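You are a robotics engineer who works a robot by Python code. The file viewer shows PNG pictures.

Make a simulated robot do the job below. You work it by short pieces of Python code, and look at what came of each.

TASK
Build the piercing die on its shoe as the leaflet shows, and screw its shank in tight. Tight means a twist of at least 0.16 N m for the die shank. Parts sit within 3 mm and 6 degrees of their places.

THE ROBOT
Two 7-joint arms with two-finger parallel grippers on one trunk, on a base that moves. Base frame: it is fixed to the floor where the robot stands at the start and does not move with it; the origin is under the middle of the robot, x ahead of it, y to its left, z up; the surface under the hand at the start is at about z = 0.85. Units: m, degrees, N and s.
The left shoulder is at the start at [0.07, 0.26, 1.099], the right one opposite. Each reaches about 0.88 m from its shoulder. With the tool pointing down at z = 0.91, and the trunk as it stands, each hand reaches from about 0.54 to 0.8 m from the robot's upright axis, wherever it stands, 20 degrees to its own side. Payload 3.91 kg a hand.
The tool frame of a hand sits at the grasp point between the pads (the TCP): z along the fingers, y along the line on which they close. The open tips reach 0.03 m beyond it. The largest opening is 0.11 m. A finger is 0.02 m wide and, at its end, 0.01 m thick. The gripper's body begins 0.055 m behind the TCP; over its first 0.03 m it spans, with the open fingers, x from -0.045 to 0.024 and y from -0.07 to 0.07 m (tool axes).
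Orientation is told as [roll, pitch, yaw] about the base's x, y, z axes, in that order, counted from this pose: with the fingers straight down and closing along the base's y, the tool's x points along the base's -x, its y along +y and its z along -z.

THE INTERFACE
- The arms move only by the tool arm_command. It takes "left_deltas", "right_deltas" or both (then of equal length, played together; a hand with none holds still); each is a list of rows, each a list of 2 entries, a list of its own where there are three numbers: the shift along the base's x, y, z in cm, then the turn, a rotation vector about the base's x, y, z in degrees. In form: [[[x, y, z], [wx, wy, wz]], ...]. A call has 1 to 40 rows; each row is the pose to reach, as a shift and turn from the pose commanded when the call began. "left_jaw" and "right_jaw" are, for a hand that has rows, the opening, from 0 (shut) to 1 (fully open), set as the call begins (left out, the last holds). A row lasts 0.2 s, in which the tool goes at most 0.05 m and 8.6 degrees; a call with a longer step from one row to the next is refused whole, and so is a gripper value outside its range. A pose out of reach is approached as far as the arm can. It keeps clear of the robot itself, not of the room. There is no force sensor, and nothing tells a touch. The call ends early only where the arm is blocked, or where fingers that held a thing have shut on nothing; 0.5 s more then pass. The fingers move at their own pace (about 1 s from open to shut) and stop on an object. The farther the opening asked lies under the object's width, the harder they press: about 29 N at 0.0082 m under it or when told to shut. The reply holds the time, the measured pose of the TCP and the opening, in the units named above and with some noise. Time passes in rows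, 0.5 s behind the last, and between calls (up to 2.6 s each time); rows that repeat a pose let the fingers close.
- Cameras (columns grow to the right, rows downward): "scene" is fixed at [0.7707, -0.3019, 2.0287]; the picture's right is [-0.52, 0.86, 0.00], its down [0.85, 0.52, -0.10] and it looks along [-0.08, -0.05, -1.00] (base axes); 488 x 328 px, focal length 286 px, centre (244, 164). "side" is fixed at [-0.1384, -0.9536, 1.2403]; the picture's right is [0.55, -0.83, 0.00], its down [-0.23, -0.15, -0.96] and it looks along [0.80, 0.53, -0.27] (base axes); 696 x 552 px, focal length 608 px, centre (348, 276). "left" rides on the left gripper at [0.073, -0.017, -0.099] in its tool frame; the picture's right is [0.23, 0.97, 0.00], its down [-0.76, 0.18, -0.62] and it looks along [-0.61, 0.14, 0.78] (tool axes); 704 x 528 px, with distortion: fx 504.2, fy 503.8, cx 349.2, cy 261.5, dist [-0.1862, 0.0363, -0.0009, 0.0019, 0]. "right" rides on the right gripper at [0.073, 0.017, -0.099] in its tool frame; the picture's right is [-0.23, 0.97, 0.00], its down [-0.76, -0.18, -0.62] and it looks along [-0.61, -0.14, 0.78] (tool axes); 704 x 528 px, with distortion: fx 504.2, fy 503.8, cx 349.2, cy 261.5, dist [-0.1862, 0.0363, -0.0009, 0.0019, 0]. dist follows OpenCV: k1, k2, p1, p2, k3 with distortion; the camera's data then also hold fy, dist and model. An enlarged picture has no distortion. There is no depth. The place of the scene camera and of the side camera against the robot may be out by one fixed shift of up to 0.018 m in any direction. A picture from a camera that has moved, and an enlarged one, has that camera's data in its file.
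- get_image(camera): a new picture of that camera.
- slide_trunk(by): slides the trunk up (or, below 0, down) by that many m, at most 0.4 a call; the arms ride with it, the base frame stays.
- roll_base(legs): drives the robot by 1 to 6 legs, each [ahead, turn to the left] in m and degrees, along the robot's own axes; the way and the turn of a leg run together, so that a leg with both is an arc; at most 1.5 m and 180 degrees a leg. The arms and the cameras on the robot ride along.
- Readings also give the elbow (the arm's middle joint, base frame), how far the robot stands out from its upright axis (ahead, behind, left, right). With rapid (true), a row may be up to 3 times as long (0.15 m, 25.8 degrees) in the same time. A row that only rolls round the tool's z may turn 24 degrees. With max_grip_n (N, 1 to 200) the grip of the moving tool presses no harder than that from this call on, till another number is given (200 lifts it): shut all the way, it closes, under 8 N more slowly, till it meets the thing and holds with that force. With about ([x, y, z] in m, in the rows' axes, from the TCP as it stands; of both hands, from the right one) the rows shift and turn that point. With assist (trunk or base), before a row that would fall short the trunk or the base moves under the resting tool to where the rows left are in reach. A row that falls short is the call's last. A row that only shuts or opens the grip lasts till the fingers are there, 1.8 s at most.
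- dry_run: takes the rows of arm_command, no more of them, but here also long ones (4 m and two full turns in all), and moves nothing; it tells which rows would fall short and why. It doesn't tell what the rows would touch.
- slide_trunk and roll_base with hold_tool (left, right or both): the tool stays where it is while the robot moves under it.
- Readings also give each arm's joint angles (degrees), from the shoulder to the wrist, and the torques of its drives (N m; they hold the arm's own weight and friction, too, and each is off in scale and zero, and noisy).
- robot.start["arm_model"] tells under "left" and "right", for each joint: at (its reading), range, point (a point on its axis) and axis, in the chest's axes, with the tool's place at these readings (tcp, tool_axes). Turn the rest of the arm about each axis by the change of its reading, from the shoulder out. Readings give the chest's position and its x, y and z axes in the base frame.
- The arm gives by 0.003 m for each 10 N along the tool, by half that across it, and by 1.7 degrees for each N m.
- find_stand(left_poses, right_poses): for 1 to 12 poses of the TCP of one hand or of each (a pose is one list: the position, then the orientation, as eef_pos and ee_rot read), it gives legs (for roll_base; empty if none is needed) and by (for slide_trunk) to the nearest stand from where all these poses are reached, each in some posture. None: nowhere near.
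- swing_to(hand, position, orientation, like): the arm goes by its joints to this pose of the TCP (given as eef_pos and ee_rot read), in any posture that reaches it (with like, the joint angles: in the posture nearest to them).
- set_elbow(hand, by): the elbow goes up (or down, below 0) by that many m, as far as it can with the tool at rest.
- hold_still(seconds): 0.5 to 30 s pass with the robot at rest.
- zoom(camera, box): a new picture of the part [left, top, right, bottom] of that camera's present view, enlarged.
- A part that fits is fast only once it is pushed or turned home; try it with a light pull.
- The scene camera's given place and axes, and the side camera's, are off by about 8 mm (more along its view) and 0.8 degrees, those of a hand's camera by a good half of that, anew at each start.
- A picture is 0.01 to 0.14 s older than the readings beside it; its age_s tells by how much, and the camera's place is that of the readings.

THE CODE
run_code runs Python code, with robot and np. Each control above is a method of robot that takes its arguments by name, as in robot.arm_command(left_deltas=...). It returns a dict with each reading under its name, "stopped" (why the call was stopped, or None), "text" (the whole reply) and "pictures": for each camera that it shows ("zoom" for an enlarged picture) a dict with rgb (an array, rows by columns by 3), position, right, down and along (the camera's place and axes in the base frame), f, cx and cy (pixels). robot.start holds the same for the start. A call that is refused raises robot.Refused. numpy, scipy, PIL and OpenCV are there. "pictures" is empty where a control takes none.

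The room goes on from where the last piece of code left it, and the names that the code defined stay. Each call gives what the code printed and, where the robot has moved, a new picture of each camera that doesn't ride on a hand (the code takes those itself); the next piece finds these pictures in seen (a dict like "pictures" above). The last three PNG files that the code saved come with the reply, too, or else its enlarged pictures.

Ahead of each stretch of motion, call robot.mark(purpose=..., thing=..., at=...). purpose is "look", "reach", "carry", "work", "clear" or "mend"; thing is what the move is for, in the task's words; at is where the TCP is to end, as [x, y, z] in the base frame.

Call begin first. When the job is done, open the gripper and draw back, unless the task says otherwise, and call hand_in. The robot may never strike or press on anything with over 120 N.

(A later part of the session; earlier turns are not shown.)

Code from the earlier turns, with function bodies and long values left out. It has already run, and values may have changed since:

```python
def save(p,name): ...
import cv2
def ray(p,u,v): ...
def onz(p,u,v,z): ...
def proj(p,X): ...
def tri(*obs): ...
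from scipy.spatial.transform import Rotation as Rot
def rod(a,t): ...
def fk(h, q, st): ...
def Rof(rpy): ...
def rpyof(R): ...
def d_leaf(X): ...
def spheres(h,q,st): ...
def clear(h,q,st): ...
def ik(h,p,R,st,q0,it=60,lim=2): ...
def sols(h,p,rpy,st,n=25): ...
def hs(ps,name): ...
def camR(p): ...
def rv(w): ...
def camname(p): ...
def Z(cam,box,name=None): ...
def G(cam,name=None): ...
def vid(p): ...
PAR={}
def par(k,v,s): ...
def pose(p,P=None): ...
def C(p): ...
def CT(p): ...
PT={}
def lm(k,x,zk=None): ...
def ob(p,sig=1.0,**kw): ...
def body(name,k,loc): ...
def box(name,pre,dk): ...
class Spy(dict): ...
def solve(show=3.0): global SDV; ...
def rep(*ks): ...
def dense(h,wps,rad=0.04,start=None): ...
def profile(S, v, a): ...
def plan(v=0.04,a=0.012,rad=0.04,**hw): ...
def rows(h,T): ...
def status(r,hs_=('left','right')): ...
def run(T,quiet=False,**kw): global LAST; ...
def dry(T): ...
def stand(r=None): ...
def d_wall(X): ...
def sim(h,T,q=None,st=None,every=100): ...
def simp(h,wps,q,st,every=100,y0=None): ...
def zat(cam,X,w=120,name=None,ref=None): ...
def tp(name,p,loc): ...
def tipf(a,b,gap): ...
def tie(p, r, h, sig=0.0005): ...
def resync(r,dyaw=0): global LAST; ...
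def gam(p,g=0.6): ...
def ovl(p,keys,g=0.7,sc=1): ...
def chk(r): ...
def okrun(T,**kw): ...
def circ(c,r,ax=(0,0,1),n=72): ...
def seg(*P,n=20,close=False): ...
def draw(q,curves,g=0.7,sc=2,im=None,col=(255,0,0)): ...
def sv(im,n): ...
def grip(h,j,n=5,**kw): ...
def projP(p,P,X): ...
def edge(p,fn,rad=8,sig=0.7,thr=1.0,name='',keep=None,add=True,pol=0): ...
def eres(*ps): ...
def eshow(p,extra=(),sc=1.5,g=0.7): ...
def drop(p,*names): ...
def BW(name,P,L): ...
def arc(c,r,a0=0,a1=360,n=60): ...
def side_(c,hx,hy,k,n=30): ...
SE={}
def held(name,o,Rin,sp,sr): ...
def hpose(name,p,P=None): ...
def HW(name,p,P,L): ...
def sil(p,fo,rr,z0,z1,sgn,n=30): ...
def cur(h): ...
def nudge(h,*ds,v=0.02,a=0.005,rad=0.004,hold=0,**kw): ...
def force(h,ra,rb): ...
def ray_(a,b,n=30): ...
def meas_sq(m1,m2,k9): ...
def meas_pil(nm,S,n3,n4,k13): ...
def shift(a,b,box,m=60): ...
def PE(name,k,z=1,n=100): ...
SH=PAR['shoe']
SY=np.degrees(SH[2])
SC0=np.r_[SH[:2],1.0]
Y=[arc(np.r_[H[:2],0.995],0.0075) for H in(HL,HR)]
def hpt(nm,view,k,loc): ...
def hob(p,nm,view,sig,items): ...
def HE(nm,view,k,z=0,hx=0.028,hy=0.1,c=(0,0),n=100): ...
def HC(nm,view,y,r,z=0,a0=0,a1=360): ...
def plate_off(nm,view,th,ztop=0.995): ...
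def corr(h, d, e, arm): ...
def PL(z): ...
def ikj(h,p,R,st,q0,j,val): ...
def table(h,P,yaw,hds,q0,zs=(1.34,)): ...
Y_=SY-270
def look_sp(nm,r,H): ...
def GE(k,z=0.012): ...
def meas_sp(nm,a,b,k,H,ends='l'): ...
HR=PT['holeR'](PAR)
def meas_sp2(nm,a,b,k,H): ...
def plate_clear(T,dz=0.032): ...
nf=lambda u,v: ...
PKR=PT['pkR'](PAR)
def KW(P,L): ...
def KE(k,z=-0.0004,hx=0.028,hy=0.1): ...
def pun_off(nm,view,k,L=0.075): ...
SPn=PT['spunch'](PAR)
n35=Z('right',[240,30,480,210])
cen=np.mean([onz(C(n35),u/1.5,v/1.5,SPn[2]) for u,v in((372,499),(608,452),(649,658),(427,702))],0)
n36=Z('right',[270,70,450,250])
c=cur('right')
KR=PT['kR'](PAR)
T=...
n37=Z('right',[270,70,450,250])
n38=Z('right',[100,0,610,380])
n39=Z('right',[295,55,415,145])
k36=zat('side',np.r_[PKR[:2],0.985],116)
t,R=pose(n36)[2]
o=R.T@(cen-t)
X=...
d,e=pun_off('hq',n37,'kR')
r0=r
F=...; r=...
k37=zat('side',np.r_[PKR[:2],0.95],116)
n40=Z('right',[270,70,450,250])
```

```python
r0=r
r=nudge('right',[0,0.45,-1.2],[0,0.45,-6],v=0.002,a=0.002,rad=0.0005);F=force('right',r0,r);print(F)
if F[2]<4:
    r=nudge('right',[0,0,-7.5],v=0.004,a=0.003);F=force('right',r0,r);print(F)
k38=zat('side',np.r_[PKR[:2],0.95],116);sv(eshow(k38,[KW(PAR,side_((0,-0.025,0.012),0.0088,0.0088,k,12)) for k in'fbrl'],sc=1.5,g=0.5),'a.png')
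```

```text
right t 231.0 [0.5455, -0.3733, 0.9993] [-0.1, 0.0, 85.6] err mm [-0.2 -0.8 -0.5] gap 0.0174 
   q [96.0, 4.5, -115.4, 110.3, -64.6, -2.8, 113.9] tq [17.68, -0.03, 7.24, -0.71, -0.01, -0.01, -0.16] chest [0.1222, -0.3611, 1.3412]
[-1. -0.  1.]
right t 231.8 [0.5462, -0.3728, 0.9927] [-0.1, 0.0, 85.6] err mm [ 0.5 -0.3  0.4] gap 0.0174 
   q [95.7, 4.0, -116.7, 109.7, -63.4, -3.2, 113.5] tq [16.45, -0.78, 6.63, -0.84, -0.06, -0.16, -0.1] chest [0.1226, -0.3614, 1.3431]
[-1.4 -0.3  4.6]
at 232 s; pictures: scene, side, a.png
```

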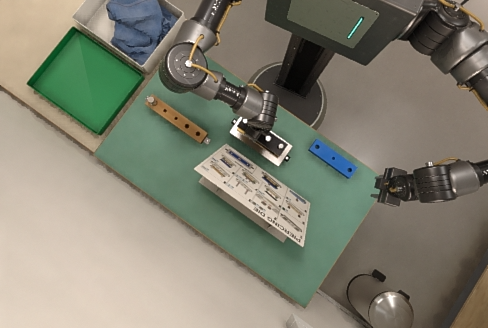

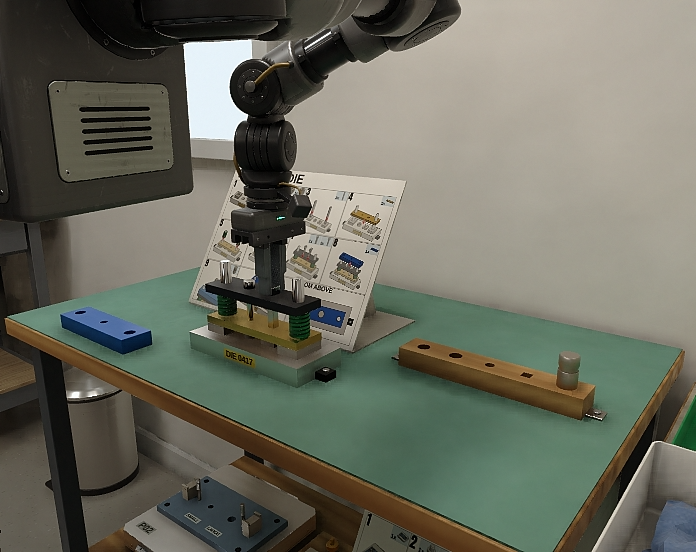

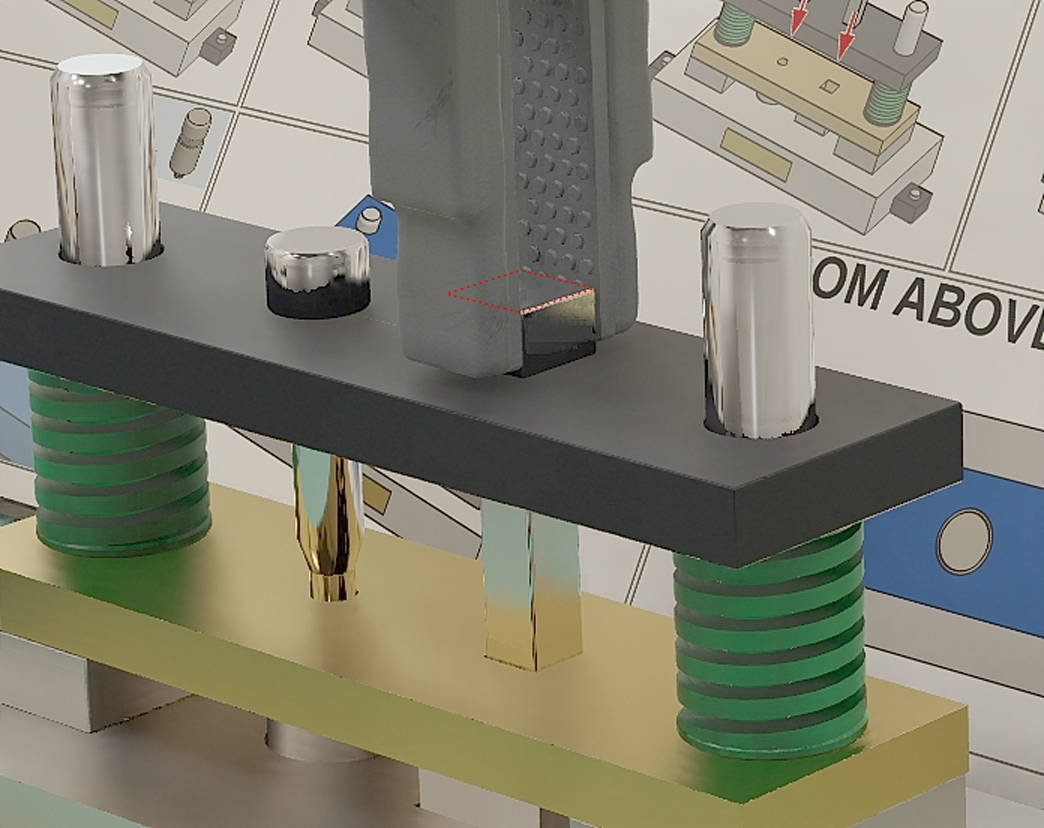

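```python
SK=PT['shank'](PAR);BL=PAR['blue'];LY=np.degrees(BL[2])-90;print(SK,BL,PAR['blued'])
robot.mark(purpose='clear',thing='square punch',at=[round(SK[0],4),round(SK[1],4),0.985])
r=grip('right',0.45,n=1,quiet=True);print(r['right_finger_gap'])
c=cur('right');T=plan(right=[[c[0],c[1],1.07,Y_],[SK[0],SK[1]+0.01,1.04,SY-100],[SK[0],SK[1],0.985,SY-90]],rad=[0.03,0.05],a=0.01,v=0.043);sim('right',T['right'])
r=okrun(T)
robot.mark(purpose='reach',thing='blue top plate',at=[round(BL[0],4),round(BL[1],4),0.883])
T=plan(left=[[BL[0]+0.005,BL[1]+0.01,1.0,LY],[BL[0],BL[1],0.935,LY]],rad=0.05,a=0.01);sim('left',T['left'])
r=okrun(T,left_jaw=0.75)
l20=Z('left',[100,0,610,380]);tie(l20,r,'left');n41=Z('right',[240,20,480,200]);tie(n41,r,'right')
hs([eshow(l20,[PE('blue',k)(PAR) for k in'fbrl']+[arc(PT['blue'+k](PAR),rr) for k,rr in(('R',0.0095),('C',0.0065))],sc=1),eshow(n41,[arc(SK,0.012)],sc=1)],'a.png')
Z('side',[325,228,385,290],'b.png');
```

```text
[ 0.6441 -0.7963  0.9232] [ 0.4631 -0.056  -0.0893] [0.0275 0.0998 0.0254]
0.0491
  end [ 109   54 -145   97  -50    7 -130] margins [ 54  27   2  22  18 107  42] clear [0.1   0.265] elbow [ 0.48 -0.88  1.4 ] bad []
Traceback (most recent call last):
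  File "code102", line 6, in <module>
    r=okrun(T)
  File "code31", line 4, in okrun
    if 'every row is in reach' not in t: raise RuntimeError(t)
                                         ^^^^^^^^^^^^^^^^^^^^^
RuntimeError: right hand would fall short: row 28 (row 28: joint 5, 7 at its end (1 is at the shoulder); short by 0.002 m and 45.0 degrees; another posture of the arm reaches the last pose; with assist the robot looks for a place from which the rows are in reach)
at 233 s; pictures: scene, side
```

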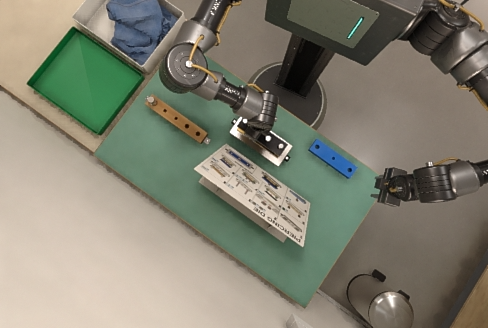

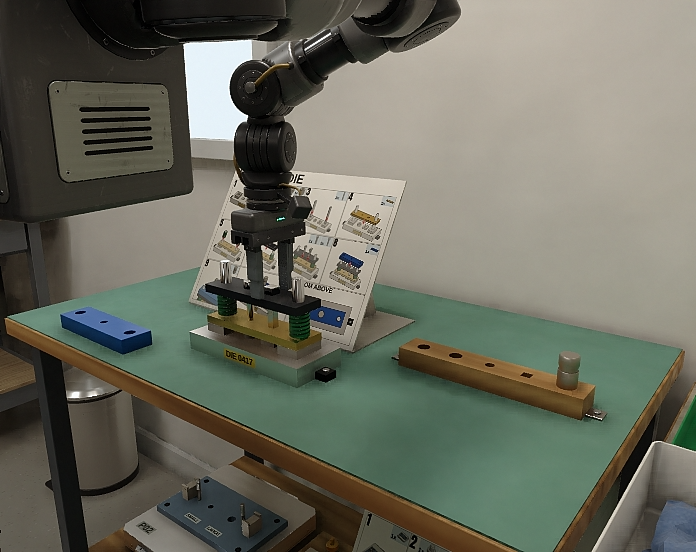

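```python
T=plan(right=[[c[0],c[1],1.07,Y_],[SK[0],SK[1]+0.01,1.04,-150],[SK[0],SK[1],0.985,-140]],rad=[0.03,0.05],a=0.01,v=0.043);sim('right',T['right'])
r=okrun(T)
robot.mark(purpose='reach',thing='blue top plate',at=[round(BL[0],4),round(BL[1],4),0.883])
T=plan(left=[[BL[0]+0.005,BL[1]+0.01,1.0,LY],[BL[0],BL[1],0.935,LY]],rad=0.05,a=0.01);sim('left',T['left'])
r=okrun(T,left_jaw=0.75)
l20=Z('left',[100,0,610,380]);tie(l20,r,'left');n41=Z('right',[240,20,480,200]);tie(n41,r,'right')
hs([eshow(l20,[PE('blue',k)(PAR) for k in'fbrl']+[arc(PT['blue'+k](PAR),rr) for k,rr in(('R',0.0095),('C',0.0065))],sc=1),eshow(n41,[arc(SK,0.012)],sc=1)],'a.png')
Z('side',[325,228,385,290],'b.png');
```

```text
end [ 107   55 -141   97  -52    6  -85] margins [ 56  27   6  22  18 108  56] clear [0.1   0.237] elbow [ 0.48 -0.89  1.39] bad []
right t 237.4 [0.6444, -0.7966, 0.9834] [0.1, -0.2, -139.9] err mm [ 0.3 -0.3 -1.6] gap 0.0491 
   q [98.4, 58.9, -124.2, 94.8, -63.1, 2.0, -89.3] tq [14.14, -2.78, 7.04, -1.21, 0.05, -0.08, 0.02] chest [0.1204, -0.3618, 1.3419]
  end [  86   40 -121  125  -63  -21   71] margins [61 63 26 14 10 94 98] clear [0.162 0.404] elbow [0.45 0.15 1.31] bad []
left t 239.8 [0.4613, -0.0556, 0.9359] [0.1, -0.2, -95.0] err mm [-1.8  0.4  0.9] gap 0.0831 
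   q [85.7, 40.2, -120.5, 125.9, -63.6, -21.5, 70.9] tq [16.27, 1.89, 3.4, 1.76, -0.15, -0.21, -0.17] chest [0.1205, -0.3619, 1.3435]
at 240 s; pictures: scene, side, a.png, b.png
```

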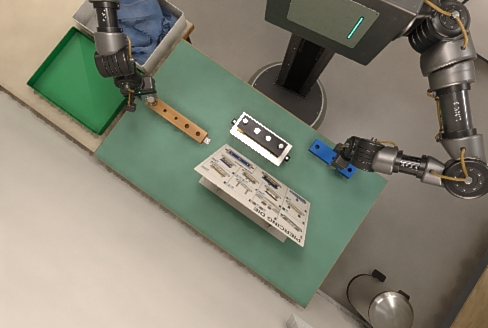

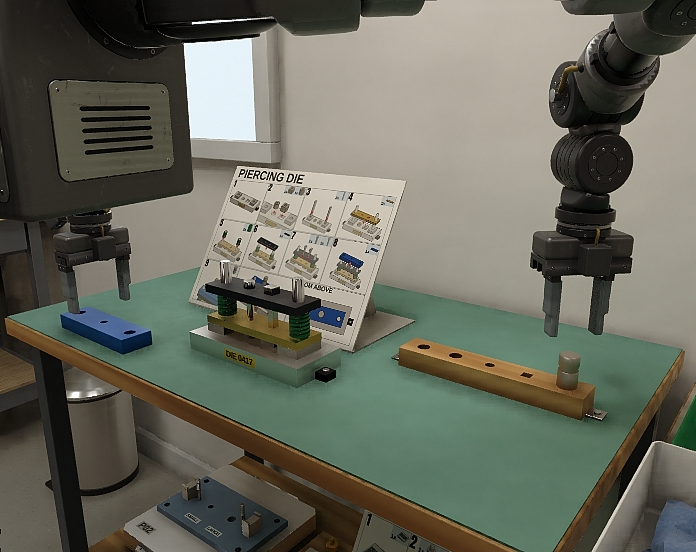

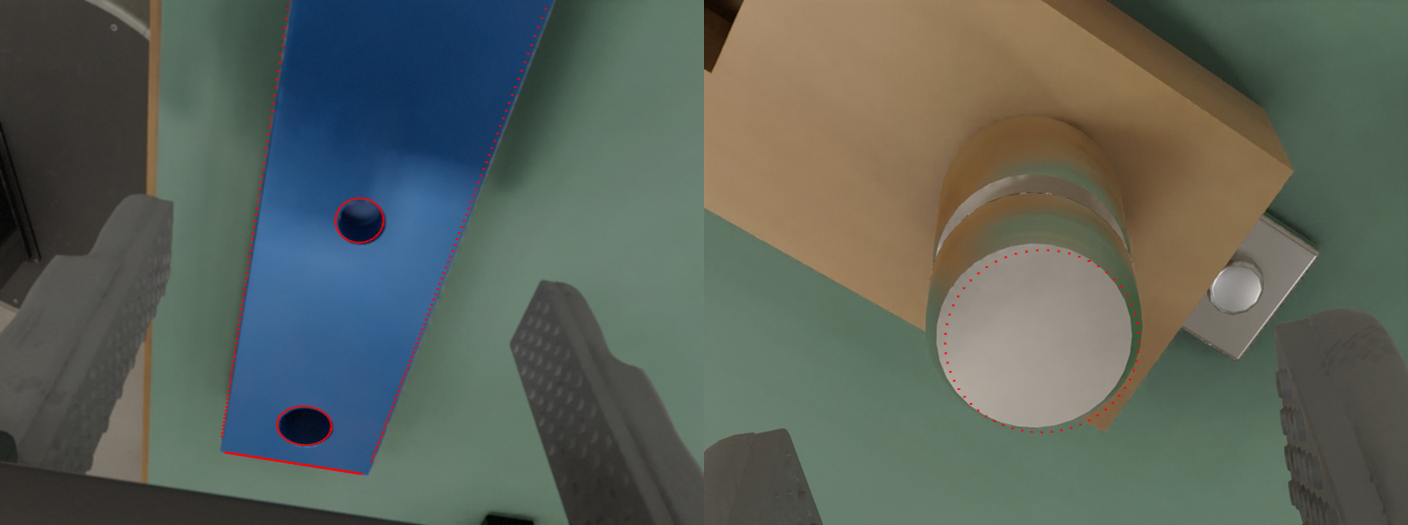

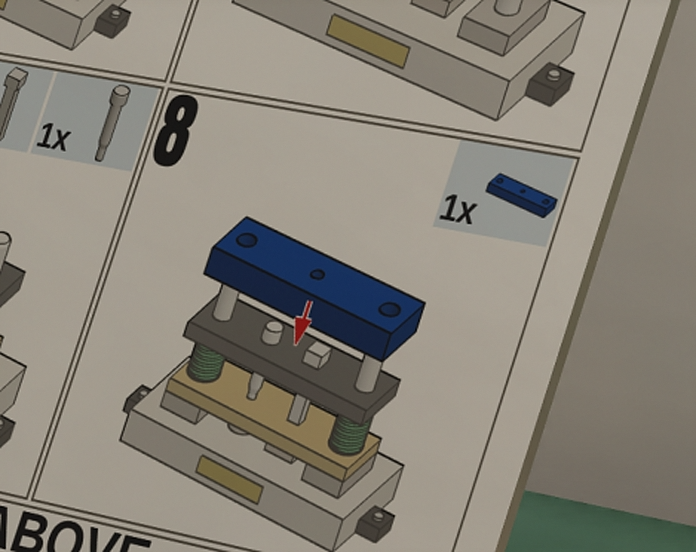

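```python
ob(l20,1,blueC=(361.5,222),blueR=(305,426.5),blue_fr=(221,452),blue_br=(369,475));ob(n41,1.5,shank=(330.5,337));solve();BL=PAR['blue'];LY=np.degrees(BL[2])-90;rep('blue','blued','p_shank')
t,R=pose(l20)[2];tgt=np.r_[BL[:2],0.883];d=(tgt-t)*1000;e=np.degrees(Rot.from_matrix(R@Rof([0,0,LY]).T).as_rotvec());print(d,e)
s,o=corr('left',-d,e*0.7,[0,0,0])
r=nudge('left',[s[0],s[1],s[2]/2,*o],[*s,*o],a=0.007)
r=grip('left',0);rg0=r;assert 0.054<r['left_finger_gap']<0.057
l21=Z('left',[100,0,610,380]);tie(l21,r,'left')
robot.mark(purpose='carry',thing='blue top plate',at=[round(SH[0],4),round(SH[1],4),0.993])
r=nudge('left',[0,0,15],v=0.006,a=0.003);print(force('left',rg0,r))
l22=Z('left',[100,0,610,380]);print(shift(l21,l22,(290,280,400,390),20))
k39=zat('side',tgt,150);hs([gam(l21),gam(l22)],'a.png');save(k39,'b.png')
c=cur('left')
T=plan(left=[[c[0]+0.01,c[1],1.075,LY],[SH[0],SH[1],1.078,SY-90],[SH[0],SH[1],1.037,SY-90]],rad=[0.05,0.025],a=0.005,v=0.03);dry(T);sim('left',T['left']);print(plate_clear(T['left'][:-4],0.034))
```

```text
rms 0.28
blue [463.1 -56.1 -89.3] +- [0.2 0.2 1. ]
blued [27.6 99.8 25.4] +- [0.1 0.1 0.2]
p_shank [ 644.3 -796.   923. ] +- [0.3 0.3 0.5]
[  1.9722  -0.542  -52.7846] [-0.174  -0.0073  0.0641]
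left t 241.3 [0.4644, -0.0564, 0.8836] [0.1, -0.2, -95.0] err mm [-0.6  0.2  1.4] gap 0.0831 
   q [79.5, 38.7, -122.3, 118.4, -57.9, -24.8, 64.2] tq [16.31, 1.51, 3.47, 2.02, -0.19, -0.21, -0.1] chest [0.122, -0.3612, 1.3407]
left t 242.9 [0.4642, -0.0548, 0.8829] [0.1, -0.2, -95.1] err mm [-0.8  1.8  0.7] gap 0.0562 
   q [79.5, 38.8, -122.3, 118.4, -58.0, -24.8, 64.1] tq [16.62, 1.98, 3.51, 2.03, 0.09, -0.35, -0.17] chest [0.122, -0.3613, 1.3407]
left t 244.4 [0.466, -0.0556, 0.8995] [0.1, -0.2, -95.0] err mm [1.  1.  2.3] gap 0.0562 
   q [81.4, 39.1, -121.7, 120.6, -59.8, -23.9, 66.2] tq [18.41, 1.3, 4.3, 2.24, -0.25, -0.16, -0.15] chest [0.1225, -0.361, 1.3406]
[ 0.7 -0.8 -6.2]
(array([0.09, 0.1 ]), 0.99)
23 rows: every row is in reach
  end [  99   -6 -110  101  -68    5   96] margins [64 17 25  8 13 91 73] clear [0.119 0.394] elbow [ 0.54 -0.13  1.39] bad []
0.04587504608345483
at 244 s; pictures: scene, side, a.png, b.png
```

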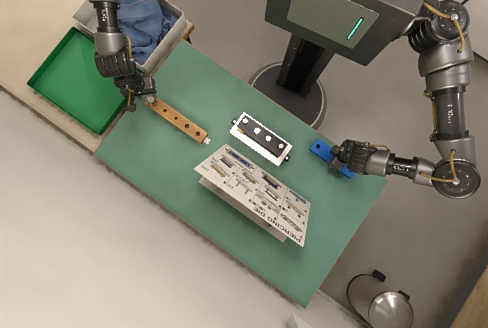

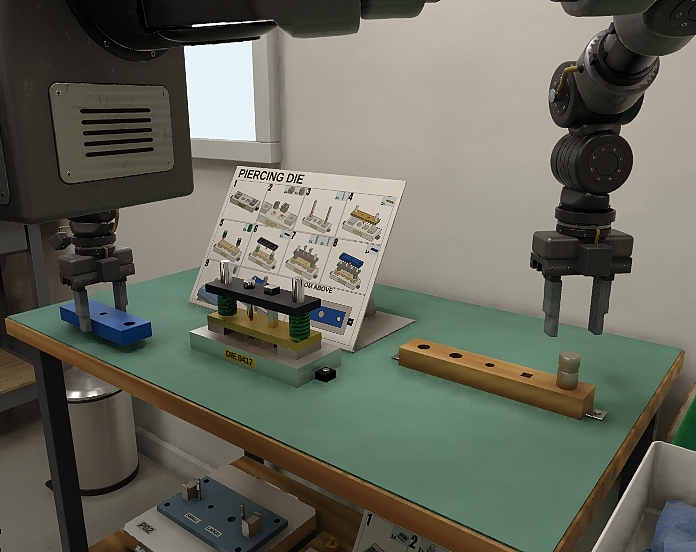

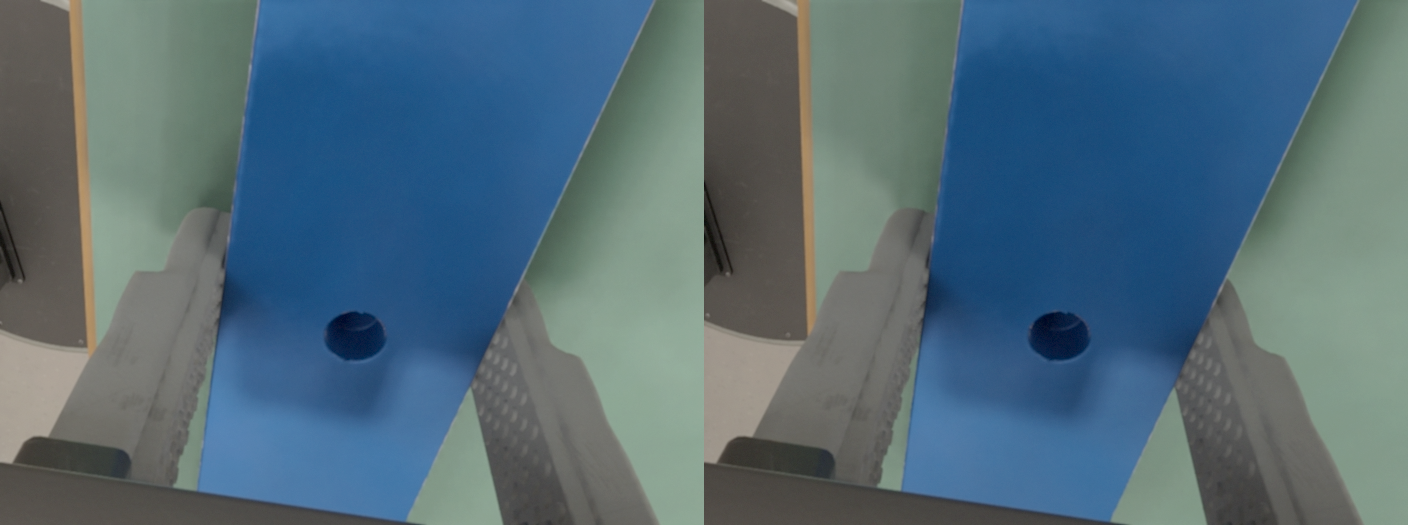

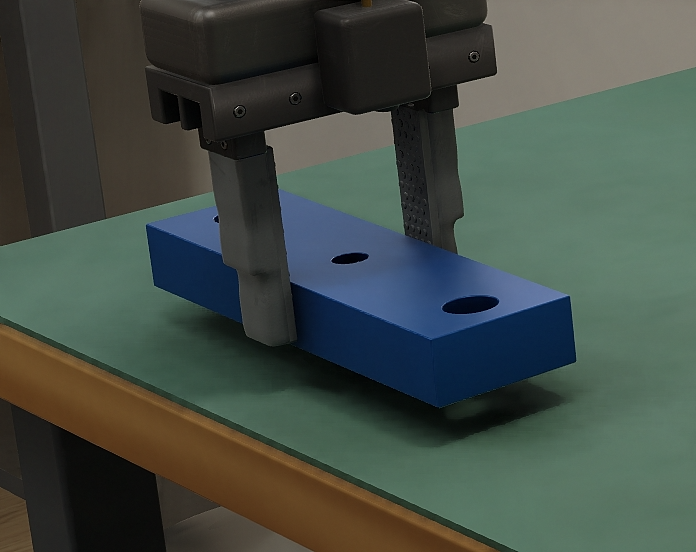

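```python
q6_=zat('scene',np.r_[SH[:2],0.95],82)
r=okrun(T)
l23=Z('left',[100,0,610,380]);tie(l23,r,'left');print(shift(l21,l23,(290,280,400,390),20))
t,R=pose(l21)[2];o=R.T@(np.r_[PAR['blue'][:2],PAR['zt'][0]+0.026]-t);o[1]=0;print(o)
held('hu',o,Rof([0,0,-90]).T,[.001,.0003,.001],[.004,.008,.003])
hob(l23,'hu',l23,1,[((0,0,0),(355,337))]);solve()
k40=zat('side',SC0,140);q7_=zat('scene',SC0,82)
X=[HW('hu',l23,PAR,side_((0,0,z),0.028,0.1,k,60)) for k in'fr' for z in(0,-0.026)]+[HW('hu',l23,PAR,arc((0,y,0),0.0095)) for y in(-0.08,0.08)]
sv(eshow(k40,X+Y,sc=1.5,g=0.5),'a.png');hs([eshow(q7_,X,sc=1.5,g=0.5),eshow(q6_,Y,sc=1.5)],'b.png');sv(eshow(l23,X+[SE['shf'](PAR)],sc=1),'c.png')
```

```text
left t 250.0 [0.5459, -0.348, 1.0377] [-0.1, -0.2, -94.5] err mm [-1.3 -0.1  0.7] gap 0.0562 
   q [98.7, -5.7, -109.4, 100.9, -68.3, 4.8, 96.0] tq [22.87, 2.68, 5.93, -0.49, -0.35, -0.22, -0.08] chest [0.1225, -0.3631, 1.3412]
(array([0.46, 0.35]), 0.91)
[-0.0007  0.      0.0088]
rms 0.28
at 250 s; pictures: scene, side, a.png, b.png, c.png
```

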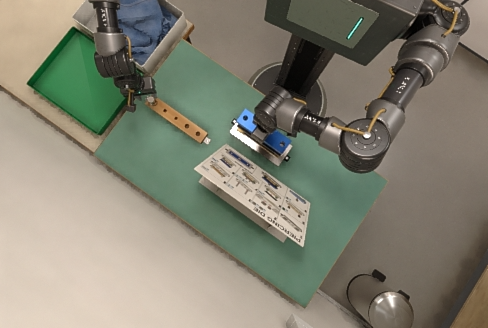

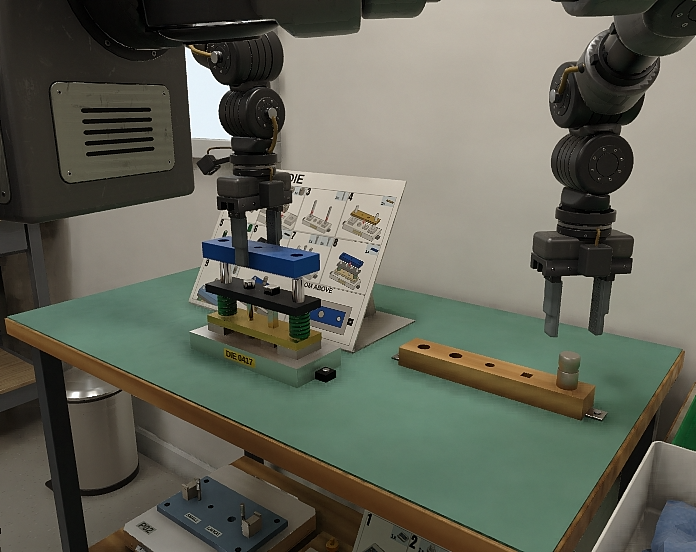

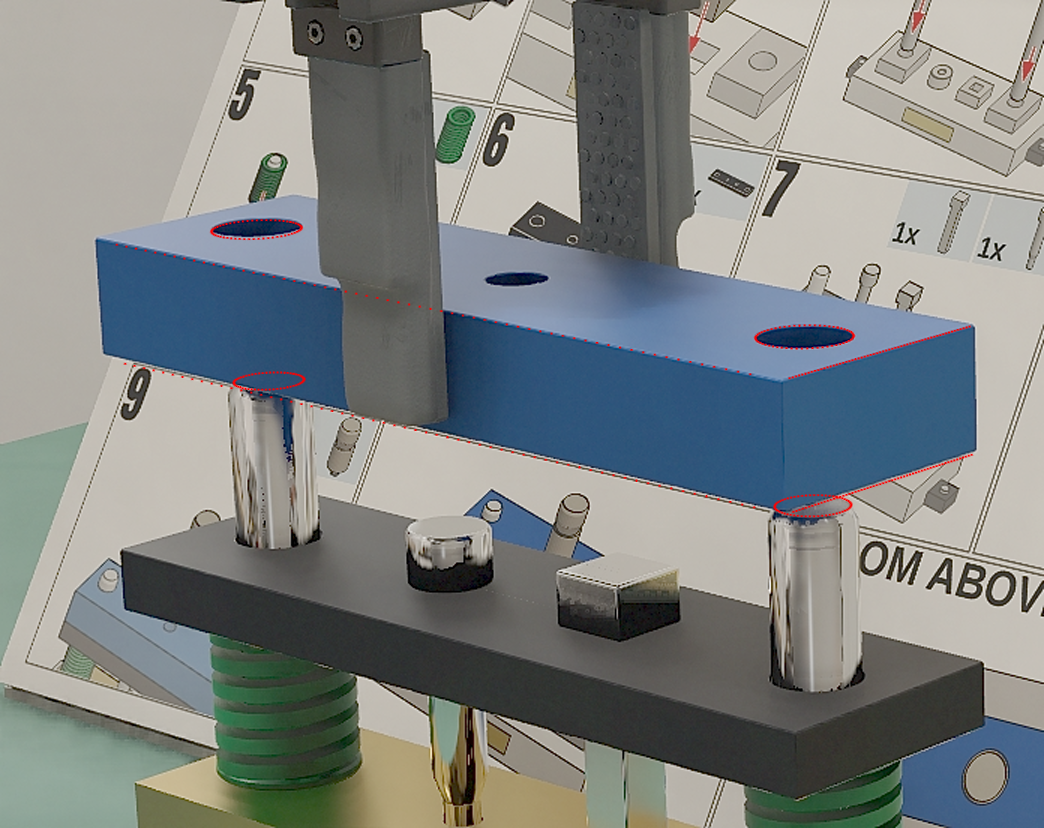

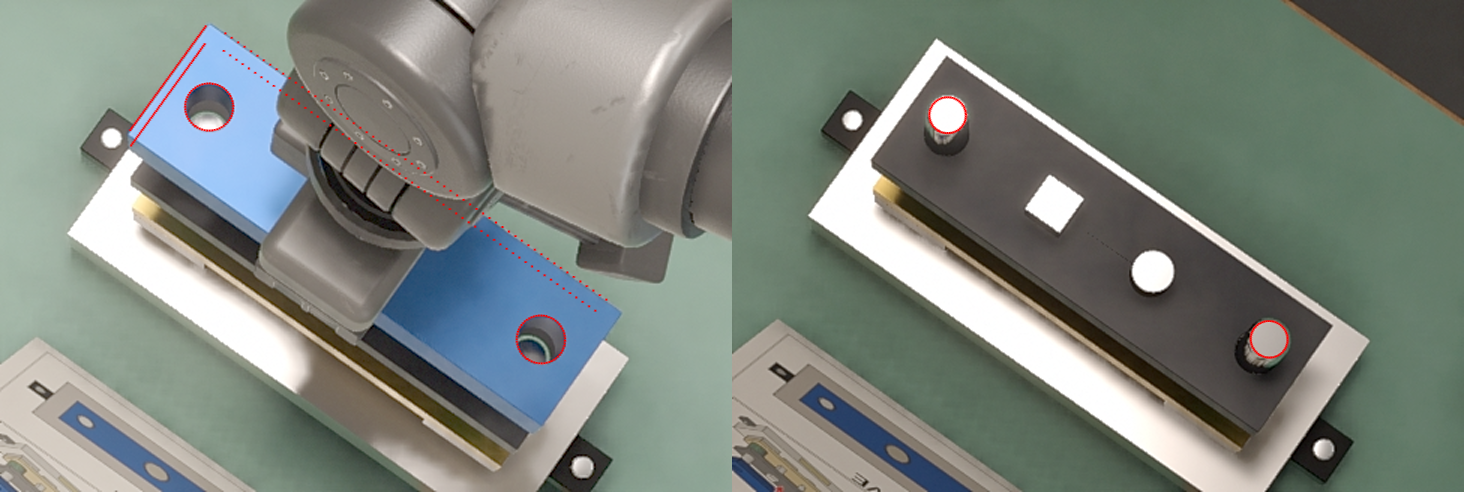

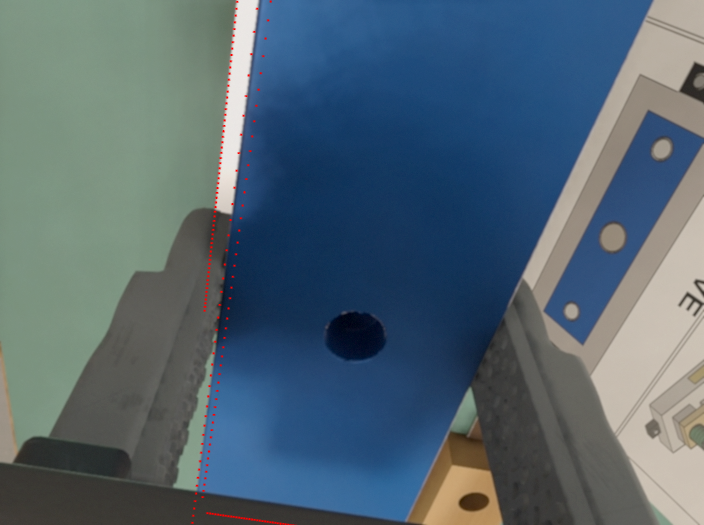

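```python
par('tb',0.0256,0.0004);nf=lambda u,v:(u<200)|(u>305)
def HEb(k):return lambda P:HW('hu',l23,P,side_((0,0,-P['tb'][0]),0.0278,0.0998,k,100))
edge(k40,HEb('f'),4,name='f0',keep=nf);edge(k40,HEb('r'),4,name='r0');edge(k40,HE('hu',l23,'b',-0.0001,0.0277),3,name='b',keep=lambda u,v:(u>460)|((u>297)&(u<385)));edge(k40,HE('hu',l23,'l',-0.0001,hy=0.0997),3,name='l')
hob(k40,'hu',l23,1,[((0,.08,0),(256.5/1.5,227.5/1.5)),((0,-.08,0),(804.5/1.5,336.5/1.5)),((0,0,0),(517/1.5,279/1.5))])
edge(k40,lambda P:HW('hu',l23,P,ray_((0.0279,-0.0999,-0.002),(0.0279,-0.0999,-0.023))),3,name='v1');edge(k40,lambda P:HW('hu',l23,P,ray_((-0.0279,0.0999,-0.002),(-0.0279,0.0999,-0.023))),3,name='v2')
for k in'fb':edge(l23,HE('hu',l23,k,-0.0004),3,name=k,keep=lambda u,v:v<480)
edge(l23,SE['shf'],4,name='shf',keep=lambda u,v:v<200)
edge(q7_,HE('hu',l23,'f',-0.0004),3,name='f',keep=lambda u,v:(u>330)|(u<185));edge(q7_,HE('hu',l23,'l',-0.0004),3,name='l');edge(q7_,HE('hu',l23,'r',-0.0004),3,name='r')
solve();eres(k40,l23,q7_);rep('hu','tb',vid(l23));d,e=plate_off('hu',l23,PAR['tb'][0]+0.0002)
assert np.abs(d[:2]).max()<2.5 and np.abs(e).max()<1
s,o=corr('left',d,e,[0,0,-0.034]);r0=r
r=nudge('left',[s[0],s[1],-4.5,*o],[s[0],s[1],s[2]-6,*o],v=0.005,a=0.003);F=force('left',r0,r);print(F)
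if F[2]<4:
    r=nudge('left',[0,0,-21.5],v=0.007,a=0.003);F=force('left',r0,r);print(F)
k41=zat('side',np.r_[SH[:2],0.97],150,'a.png')
```

```text
rms 0.27
[('f0', 73, 0.4), ('r0', 100, 0.3), ('b', 56, 0.3), ('l', 96, 0.3), ('v1', 30, 0.6), ('v2', 30, 0.6), ('f', 57, 0.5), ('b', 52, 0.6), ('shf', 34, 0.2), ('f', 43, 0.4), ('l', 100, 0.2), ('r', 100, 0.3)]
hu [-0.3 -0.1  0.2 -0.   3.   1.4] +- [0.2 0.1 0.3 3.1 1.4 1.4]
tb [25.7] +- [0.2]
v_0.5344_-0.2728_1.1371 [ 0.5 -0.1 -0.1  0.1 -0.7 -0.5] +- [0.2 0.3 0.2 0.8 0.8 0.8]
offset [-1.3723 -0.7181  8.7308] rot [-0.023   0.1603 -0.2107]
left t 251.3 [0.5479, -0.347, 1.0237] [0.0, -0.3, -94.1] err mm [-0.6  0.2  1.4] gap 0.0562 
   q [97.1, -5.9, -110.5, 99.8, -67.7, 3.5, 95.4] tq [22.09, 2.68, 5.51, -0.26, -0.5, -0.24, -0.11] chest [0.1223, -0.3633, 1.3412]
[ 0.1 -0.4  1.6]
left t 252.7 [0.5478, -0.3473, 1.0033] [0.2, -0.1, -94.3] err mm [-0.7 -0.1  2.5] gap 0.0562 
   q [94.7, -6.6, -112.1, 98.2, -66.9, 1.3, 94.3] tq [22.22, 2.09, 5.47, -0.55, -0.16, -0.29, -0.14] chest [0.1223, -0.3631, 1.3412]
[-0.3  0.8  2.6]
at 253 s; pictures: scene, side, a.png
```

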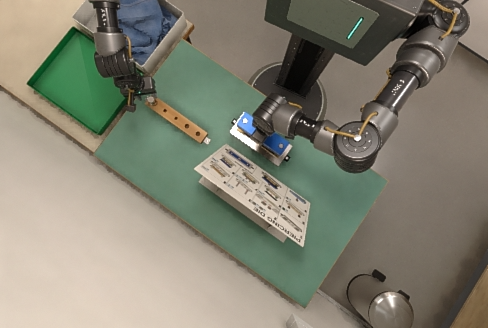

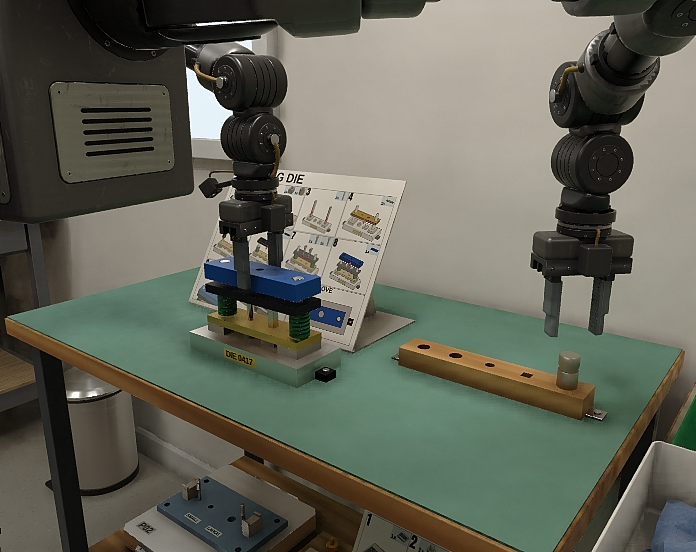

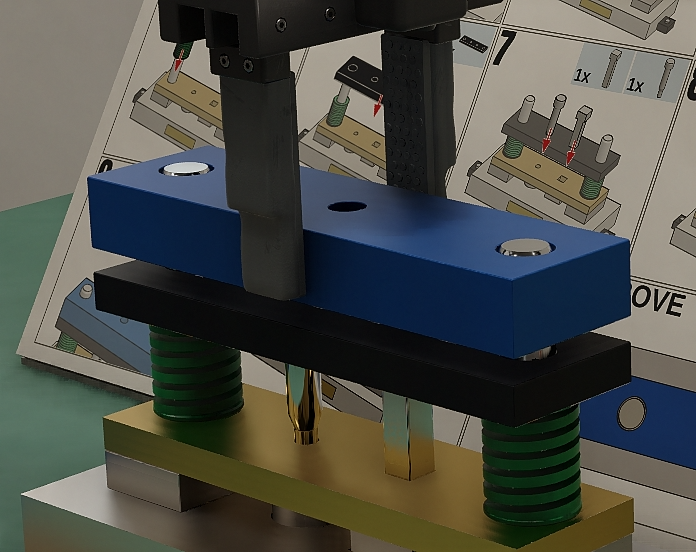

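```python
r=nudge('left',[0,0,-13.5],v=0.004,a=0.003);F=force('left',r0,r);print(F)
k41=zat('side',np.r_[SH[:2],0.97],150);sv(gam(k41,0.6),'a.png')
```

```text
left t 253.9 [0.5483, -0.3469, 0.9943] [0.1, -0.2, -94.3] err mm [-0.2  0.3  7. ] gap 0.0562 
   q [93.6, -6.6, -112.7, 97.2, -66.5, 0.7, 93.4] tq [16.67, 0.79, 3.2, -0.01, -0.57, -0.16, -0.11] chest [0.121, -0.3622, 1.3429]
[ 1.1  0.  13.8]
at 254 s; pictures: scene, side, a.png
```

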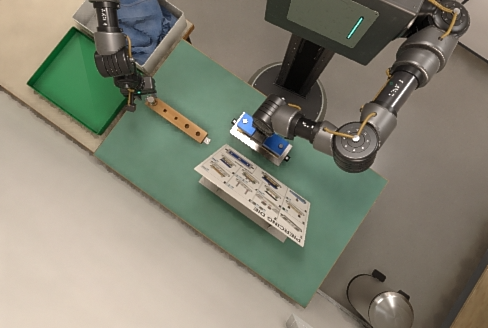

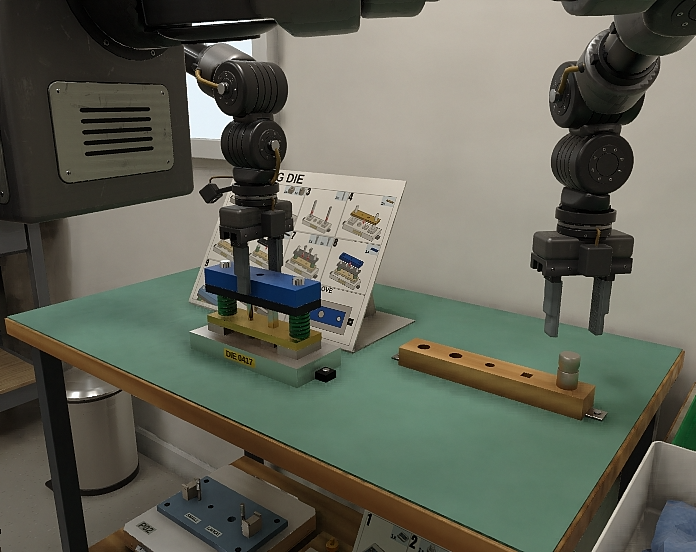

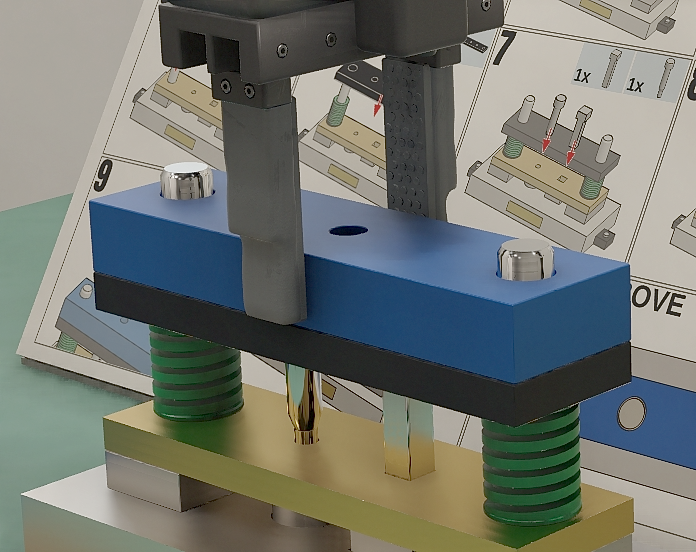

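```python
robot.mark(purpose='clear',thing='blue top plate',at=[0.52,0.06,1.09])
r=nudge('left',[0,0,3],v=0.004,a=0.005,left_jaw=0.7,quiet=True);print(r['left_finger_gap']);assert r['left_finger_gap']>0.066
c=cur('left');r=okrun(plan(left=[[c[0],c[1],1.08,c[5]],[0.52,0.06,1.09,-80]],rad=0.035,a=0.01))
SK=PT['shank'](PAR);robot.mark(purpose='reach',thing='die shank',at=[round(SK[0],4),round(SK[1],4),0.918])
n42=Z('right',[240,20,480,200]);tie(n42,r,'right');sh_,cc=shift(n41,n42,(220,230,440,440),30);print(sh_,cc);ob(n42,1.5,shank=(330.5+sh_[0],337+sh_[1]));solve()
t,R=pose(n42)[2];d=(np.r_[SK[:2],0.918]-t)*1000;e=np.degrees(Rot.from_matrix(R@Rof([0,0,-140]).T).as_rotvec());print(d,e)
r=nudge('right',[d[0],d[1],d[2]/2],d,a=0.007)
n43=Z('right',[240,90,480,330]);tie(n43,r,'right');k42=zat('side',SK,116);q8_=zat('scene',np.r_[SH[:2],0.98],82);k43=zat('side',np.r_[SH[:2],0.985],116)
hs([eshow(n43,[arc(SK,0.012),arc(np.r_[SK[:2],PAR['zrack']],0.014)],sc=1),gam(k42)[:525]],'a.png');t,R=pose(n43)[2];print(R.T@(SK-t))
```

```text
0.0772
left t 258.7 [0.5193, 0.059, 1.0917] [-0.1, 0.1, -79.9] err mm [-0.7 -1.   1.7] gap 0.0772 
   q [111.9, 55.9, -118.6, 120.5, -75.3, 5.4, 66.5] tq [16.0, -3.08, 4.42, -0.12, -0.41, -0.2, -0.11] chest [0.1224, -0.3626, 1.3415]
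[0.4  1.42] 0.99
rms 0.27
[ -0.5359   0.2033 -66.1497] [-0.248   0.0357 -0.0638]
right t 260.2 [0.6442, -0.7975, 0.9176] [0.1, -0.1, -140.0] err mm [ 0.6 -1.4 -1.3] gap 0.0491 
   q [88.9, 56.1, -124.3, 88.8, -55.0, -0.1, -91.3] tq [14.3, -0.7, 6.74, -0.64, 0.08, -0.12, -0.04] chest [0.122, -0.3623, 1.3415]
[-0.0013  0.     -0.0058]
at 260 s; pictures: scene, side, a.png
```

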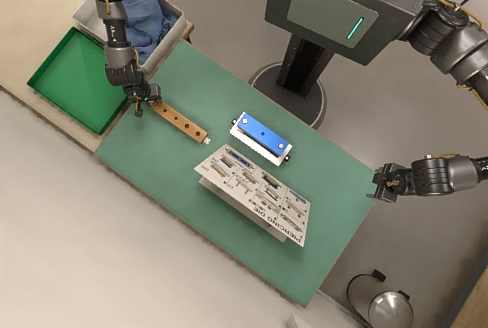

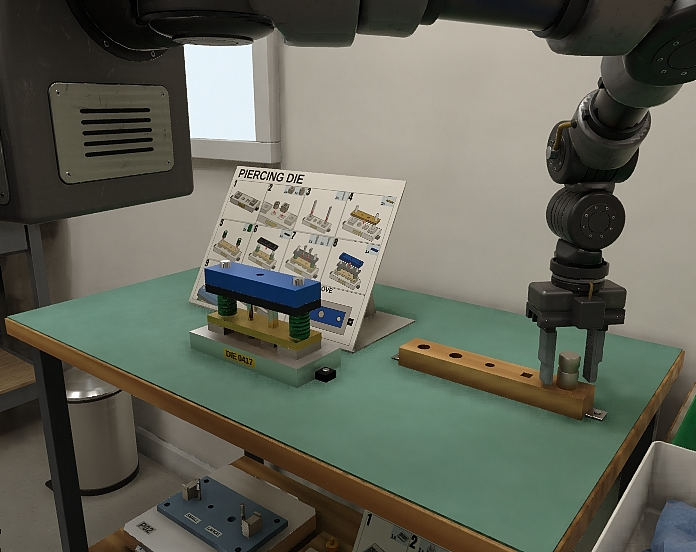

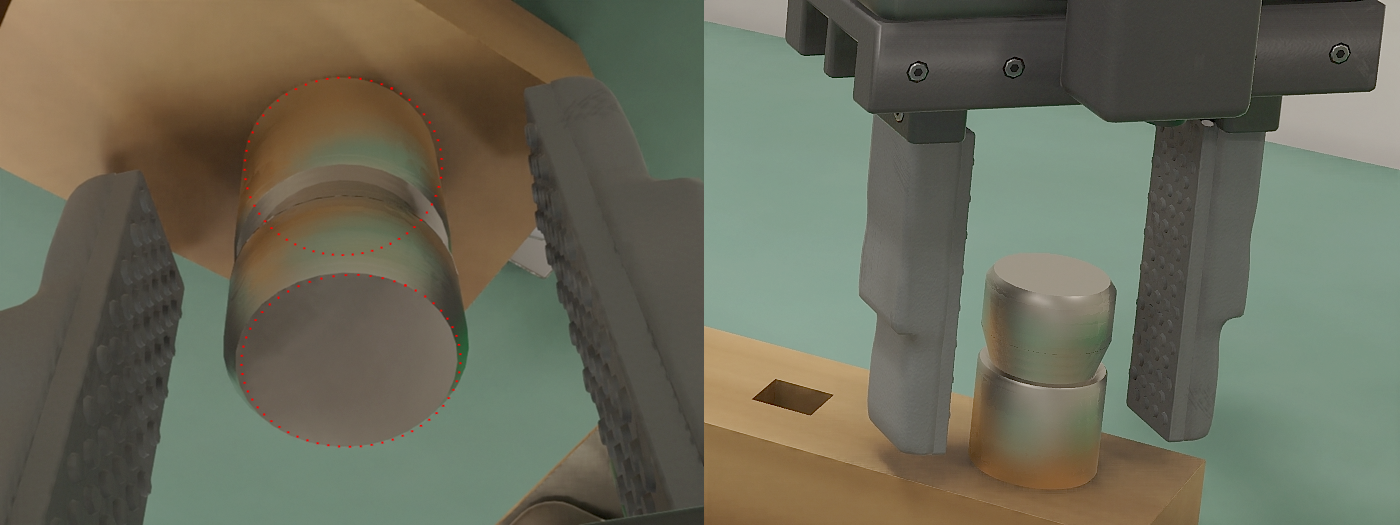

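```python
PT['skb']=lambda P:np.r_[P['p_shank'][:2],P['zrack']];ob(n43,1.5,shank=(347,359),skb=(341.5,165.5));ob(k42,1,shank=(348,275))
tp('a3',n43,tipf(1,1,0.0491));tp('a4',n43,tipf(-1,1,0.0491));ob(k42,2,a3=(423,405),a4=(465,442))
solve();SK=PT['shank'](PAR);t,R=pose(n43)[2];print(R.T@(SK-t),rpyof(R));d=(SK-t)*1000
r=nudge('right',[d[0],d[1],0],hold=5,right_jaw=0);assert 0.026<r['right_finger_gap']<0.0285
n44=Z('right',[240,90,480,330]);tie(n44,r,'right');sv(eshow(n44,[arc(SK,0.012),arc(np.r_[SK[:2],PAR['zrack']],0.014)],sc=1),'a.png')
hs([eshow(q8_,[arc(np.r_[SH[:2],0.9855],0.0065,n=12)],sc=3)[300:700,530:930],eshow(k43,[arc(np.r_[SH[:2],0.9855],0.0065,n=12)],sc=3)[630:1030,850:1250]],'b.png')
c=cur('right');SH=PAR['shoe']
for yy in(-4.3,5):
    T=plan(right=[[c[0],c[1],1.0,-140],[0.61,-0.55,1.08,-70],[SH[0],SH[1],1.085,yy],[SH[0],SH[1],1.045,yy]],rad=[0.04,0.08,0.02],a=0.007);dry(T);sim('right',T['right'])
```

```text
rms 0.28
[-0.     -0.0002 -0.006 ] [   0.1336   -0.1871 -140.0592]
right t 262.0 [0.6438, -0.7972, 0.9175] [0.1, -0.1, -140.0] err mm [ 0.3 -1.2 -1.4] gap 0.0268 
   q [88.8, 56.1, -124.2, 88.9, -55.0, -0.1, -91.3] tq [14.79, -1.07, 7.01, -0.62, 0.07, -0.07, -0.09] chest [0.122, -0.3623, 1.3415]
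26 rows: every row is in reach
  end [ 102    1 -114  110  -64    4 -153] margins [ 63  24  23  26  15 107  19] clear [0.096 0.242] elbow [ 0.59 -0.56  1.41] bad []
27 rows: every row is in reach
  end [ 103    1 -114  110  -63    4 -162] margins [ 63  24  23  26  15 107  10] clear [0.096 0.242] elbow [ 0.59 -0.56  1.41] bad []
at 262 s; pictures: scene, side, a.png, b.png
```

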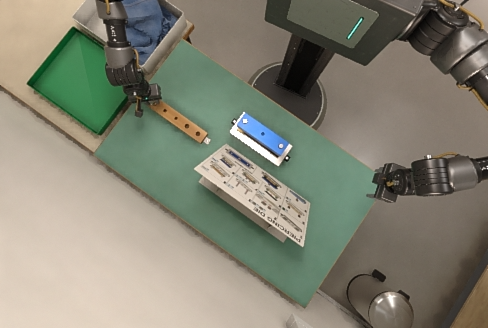

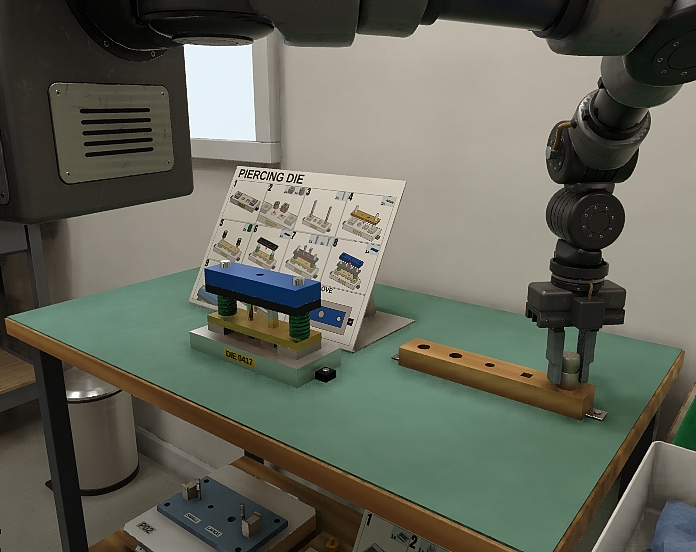

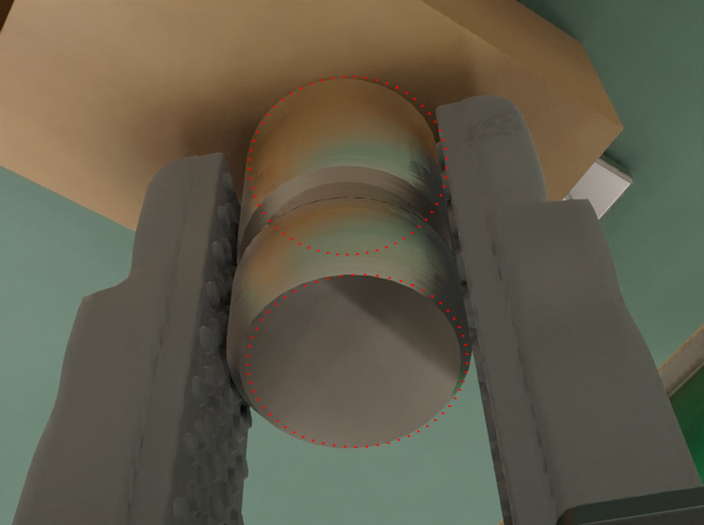

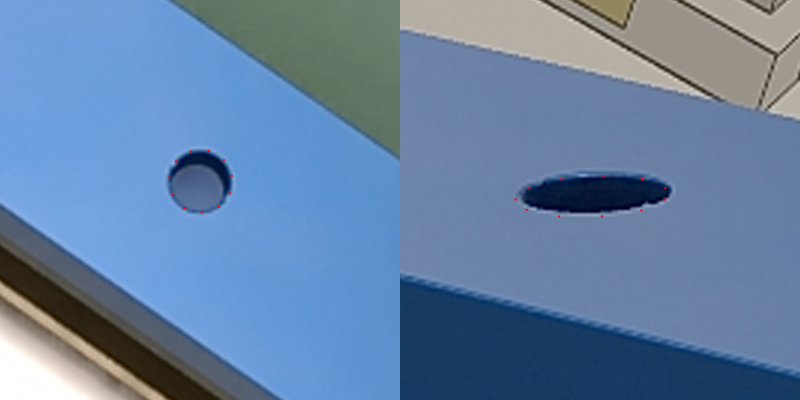

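```python
robot.mark(purpose='carry',thing='die shank',at=[round(SH[0],4),round(SH[1],4),1.03])
r=okrun(T)
lm('th',np.r_[SH[:2],0.9857]);ob(q8_,0.5,th=((530+199.5)/3,(300+181.5)/3));ob(k43,0.5,th=((850+197)/3,(630+192)/3))
held('hn',[0,0,-0.006],Rof([0,0,0]).T,[.0004,.0002,.0005],[.002,.005,1e-5])
n45=Z('right',[240,90,480,330]);n46=Z('right',[60,0,660,380]);tie(n45,r,'right');k44=zat('side',np.r_[SH[:2],1.0],116);solve();TH_=PT['th'](PAR);print(TH_,SH)
X=[HC('hn',n45,0,0.012)(PAR),HC('hn',n45,0,0.014,-0.0446)(PAR),arc(TH_,0.0065)]
UE=lambda k:(lambda P:PT['th'](P)+side_((0,0,-0.0004),0.028,0.1,k,100)@rod([0,0,1],P['shoe'][2]).T)
hs([eshow(n45,X,sc=1),eshow(n46,[UE(k)(PAR) for k in'fbrl']+Y,sc=1)],'a.png');sv(eshow(k44,X,sc=2)[200:900,300:1100],'b.png')
```

```text
right t 267.8 [0.5468, -0.3478, 1.0435] [-0.2, -0.2, 4.9] err mm [-0.3 -0.2 -1.5] gap 0.0268 
   q [102.6, 1.2, -114.0, 109.8, -63.8, 4.0, -162.4] tq [17.8, 0.28, 7.44, -0.74, -0.03, -0.06, 0.0] chest [0.1212, -0.3611, 1.3412]
rms 0.28
[ 0.5476 -0.3481  0.9859] [ 0.5471 -0.3476 -0.0758]
at 268 s; pictures: scene, side, a.png, b.png
```

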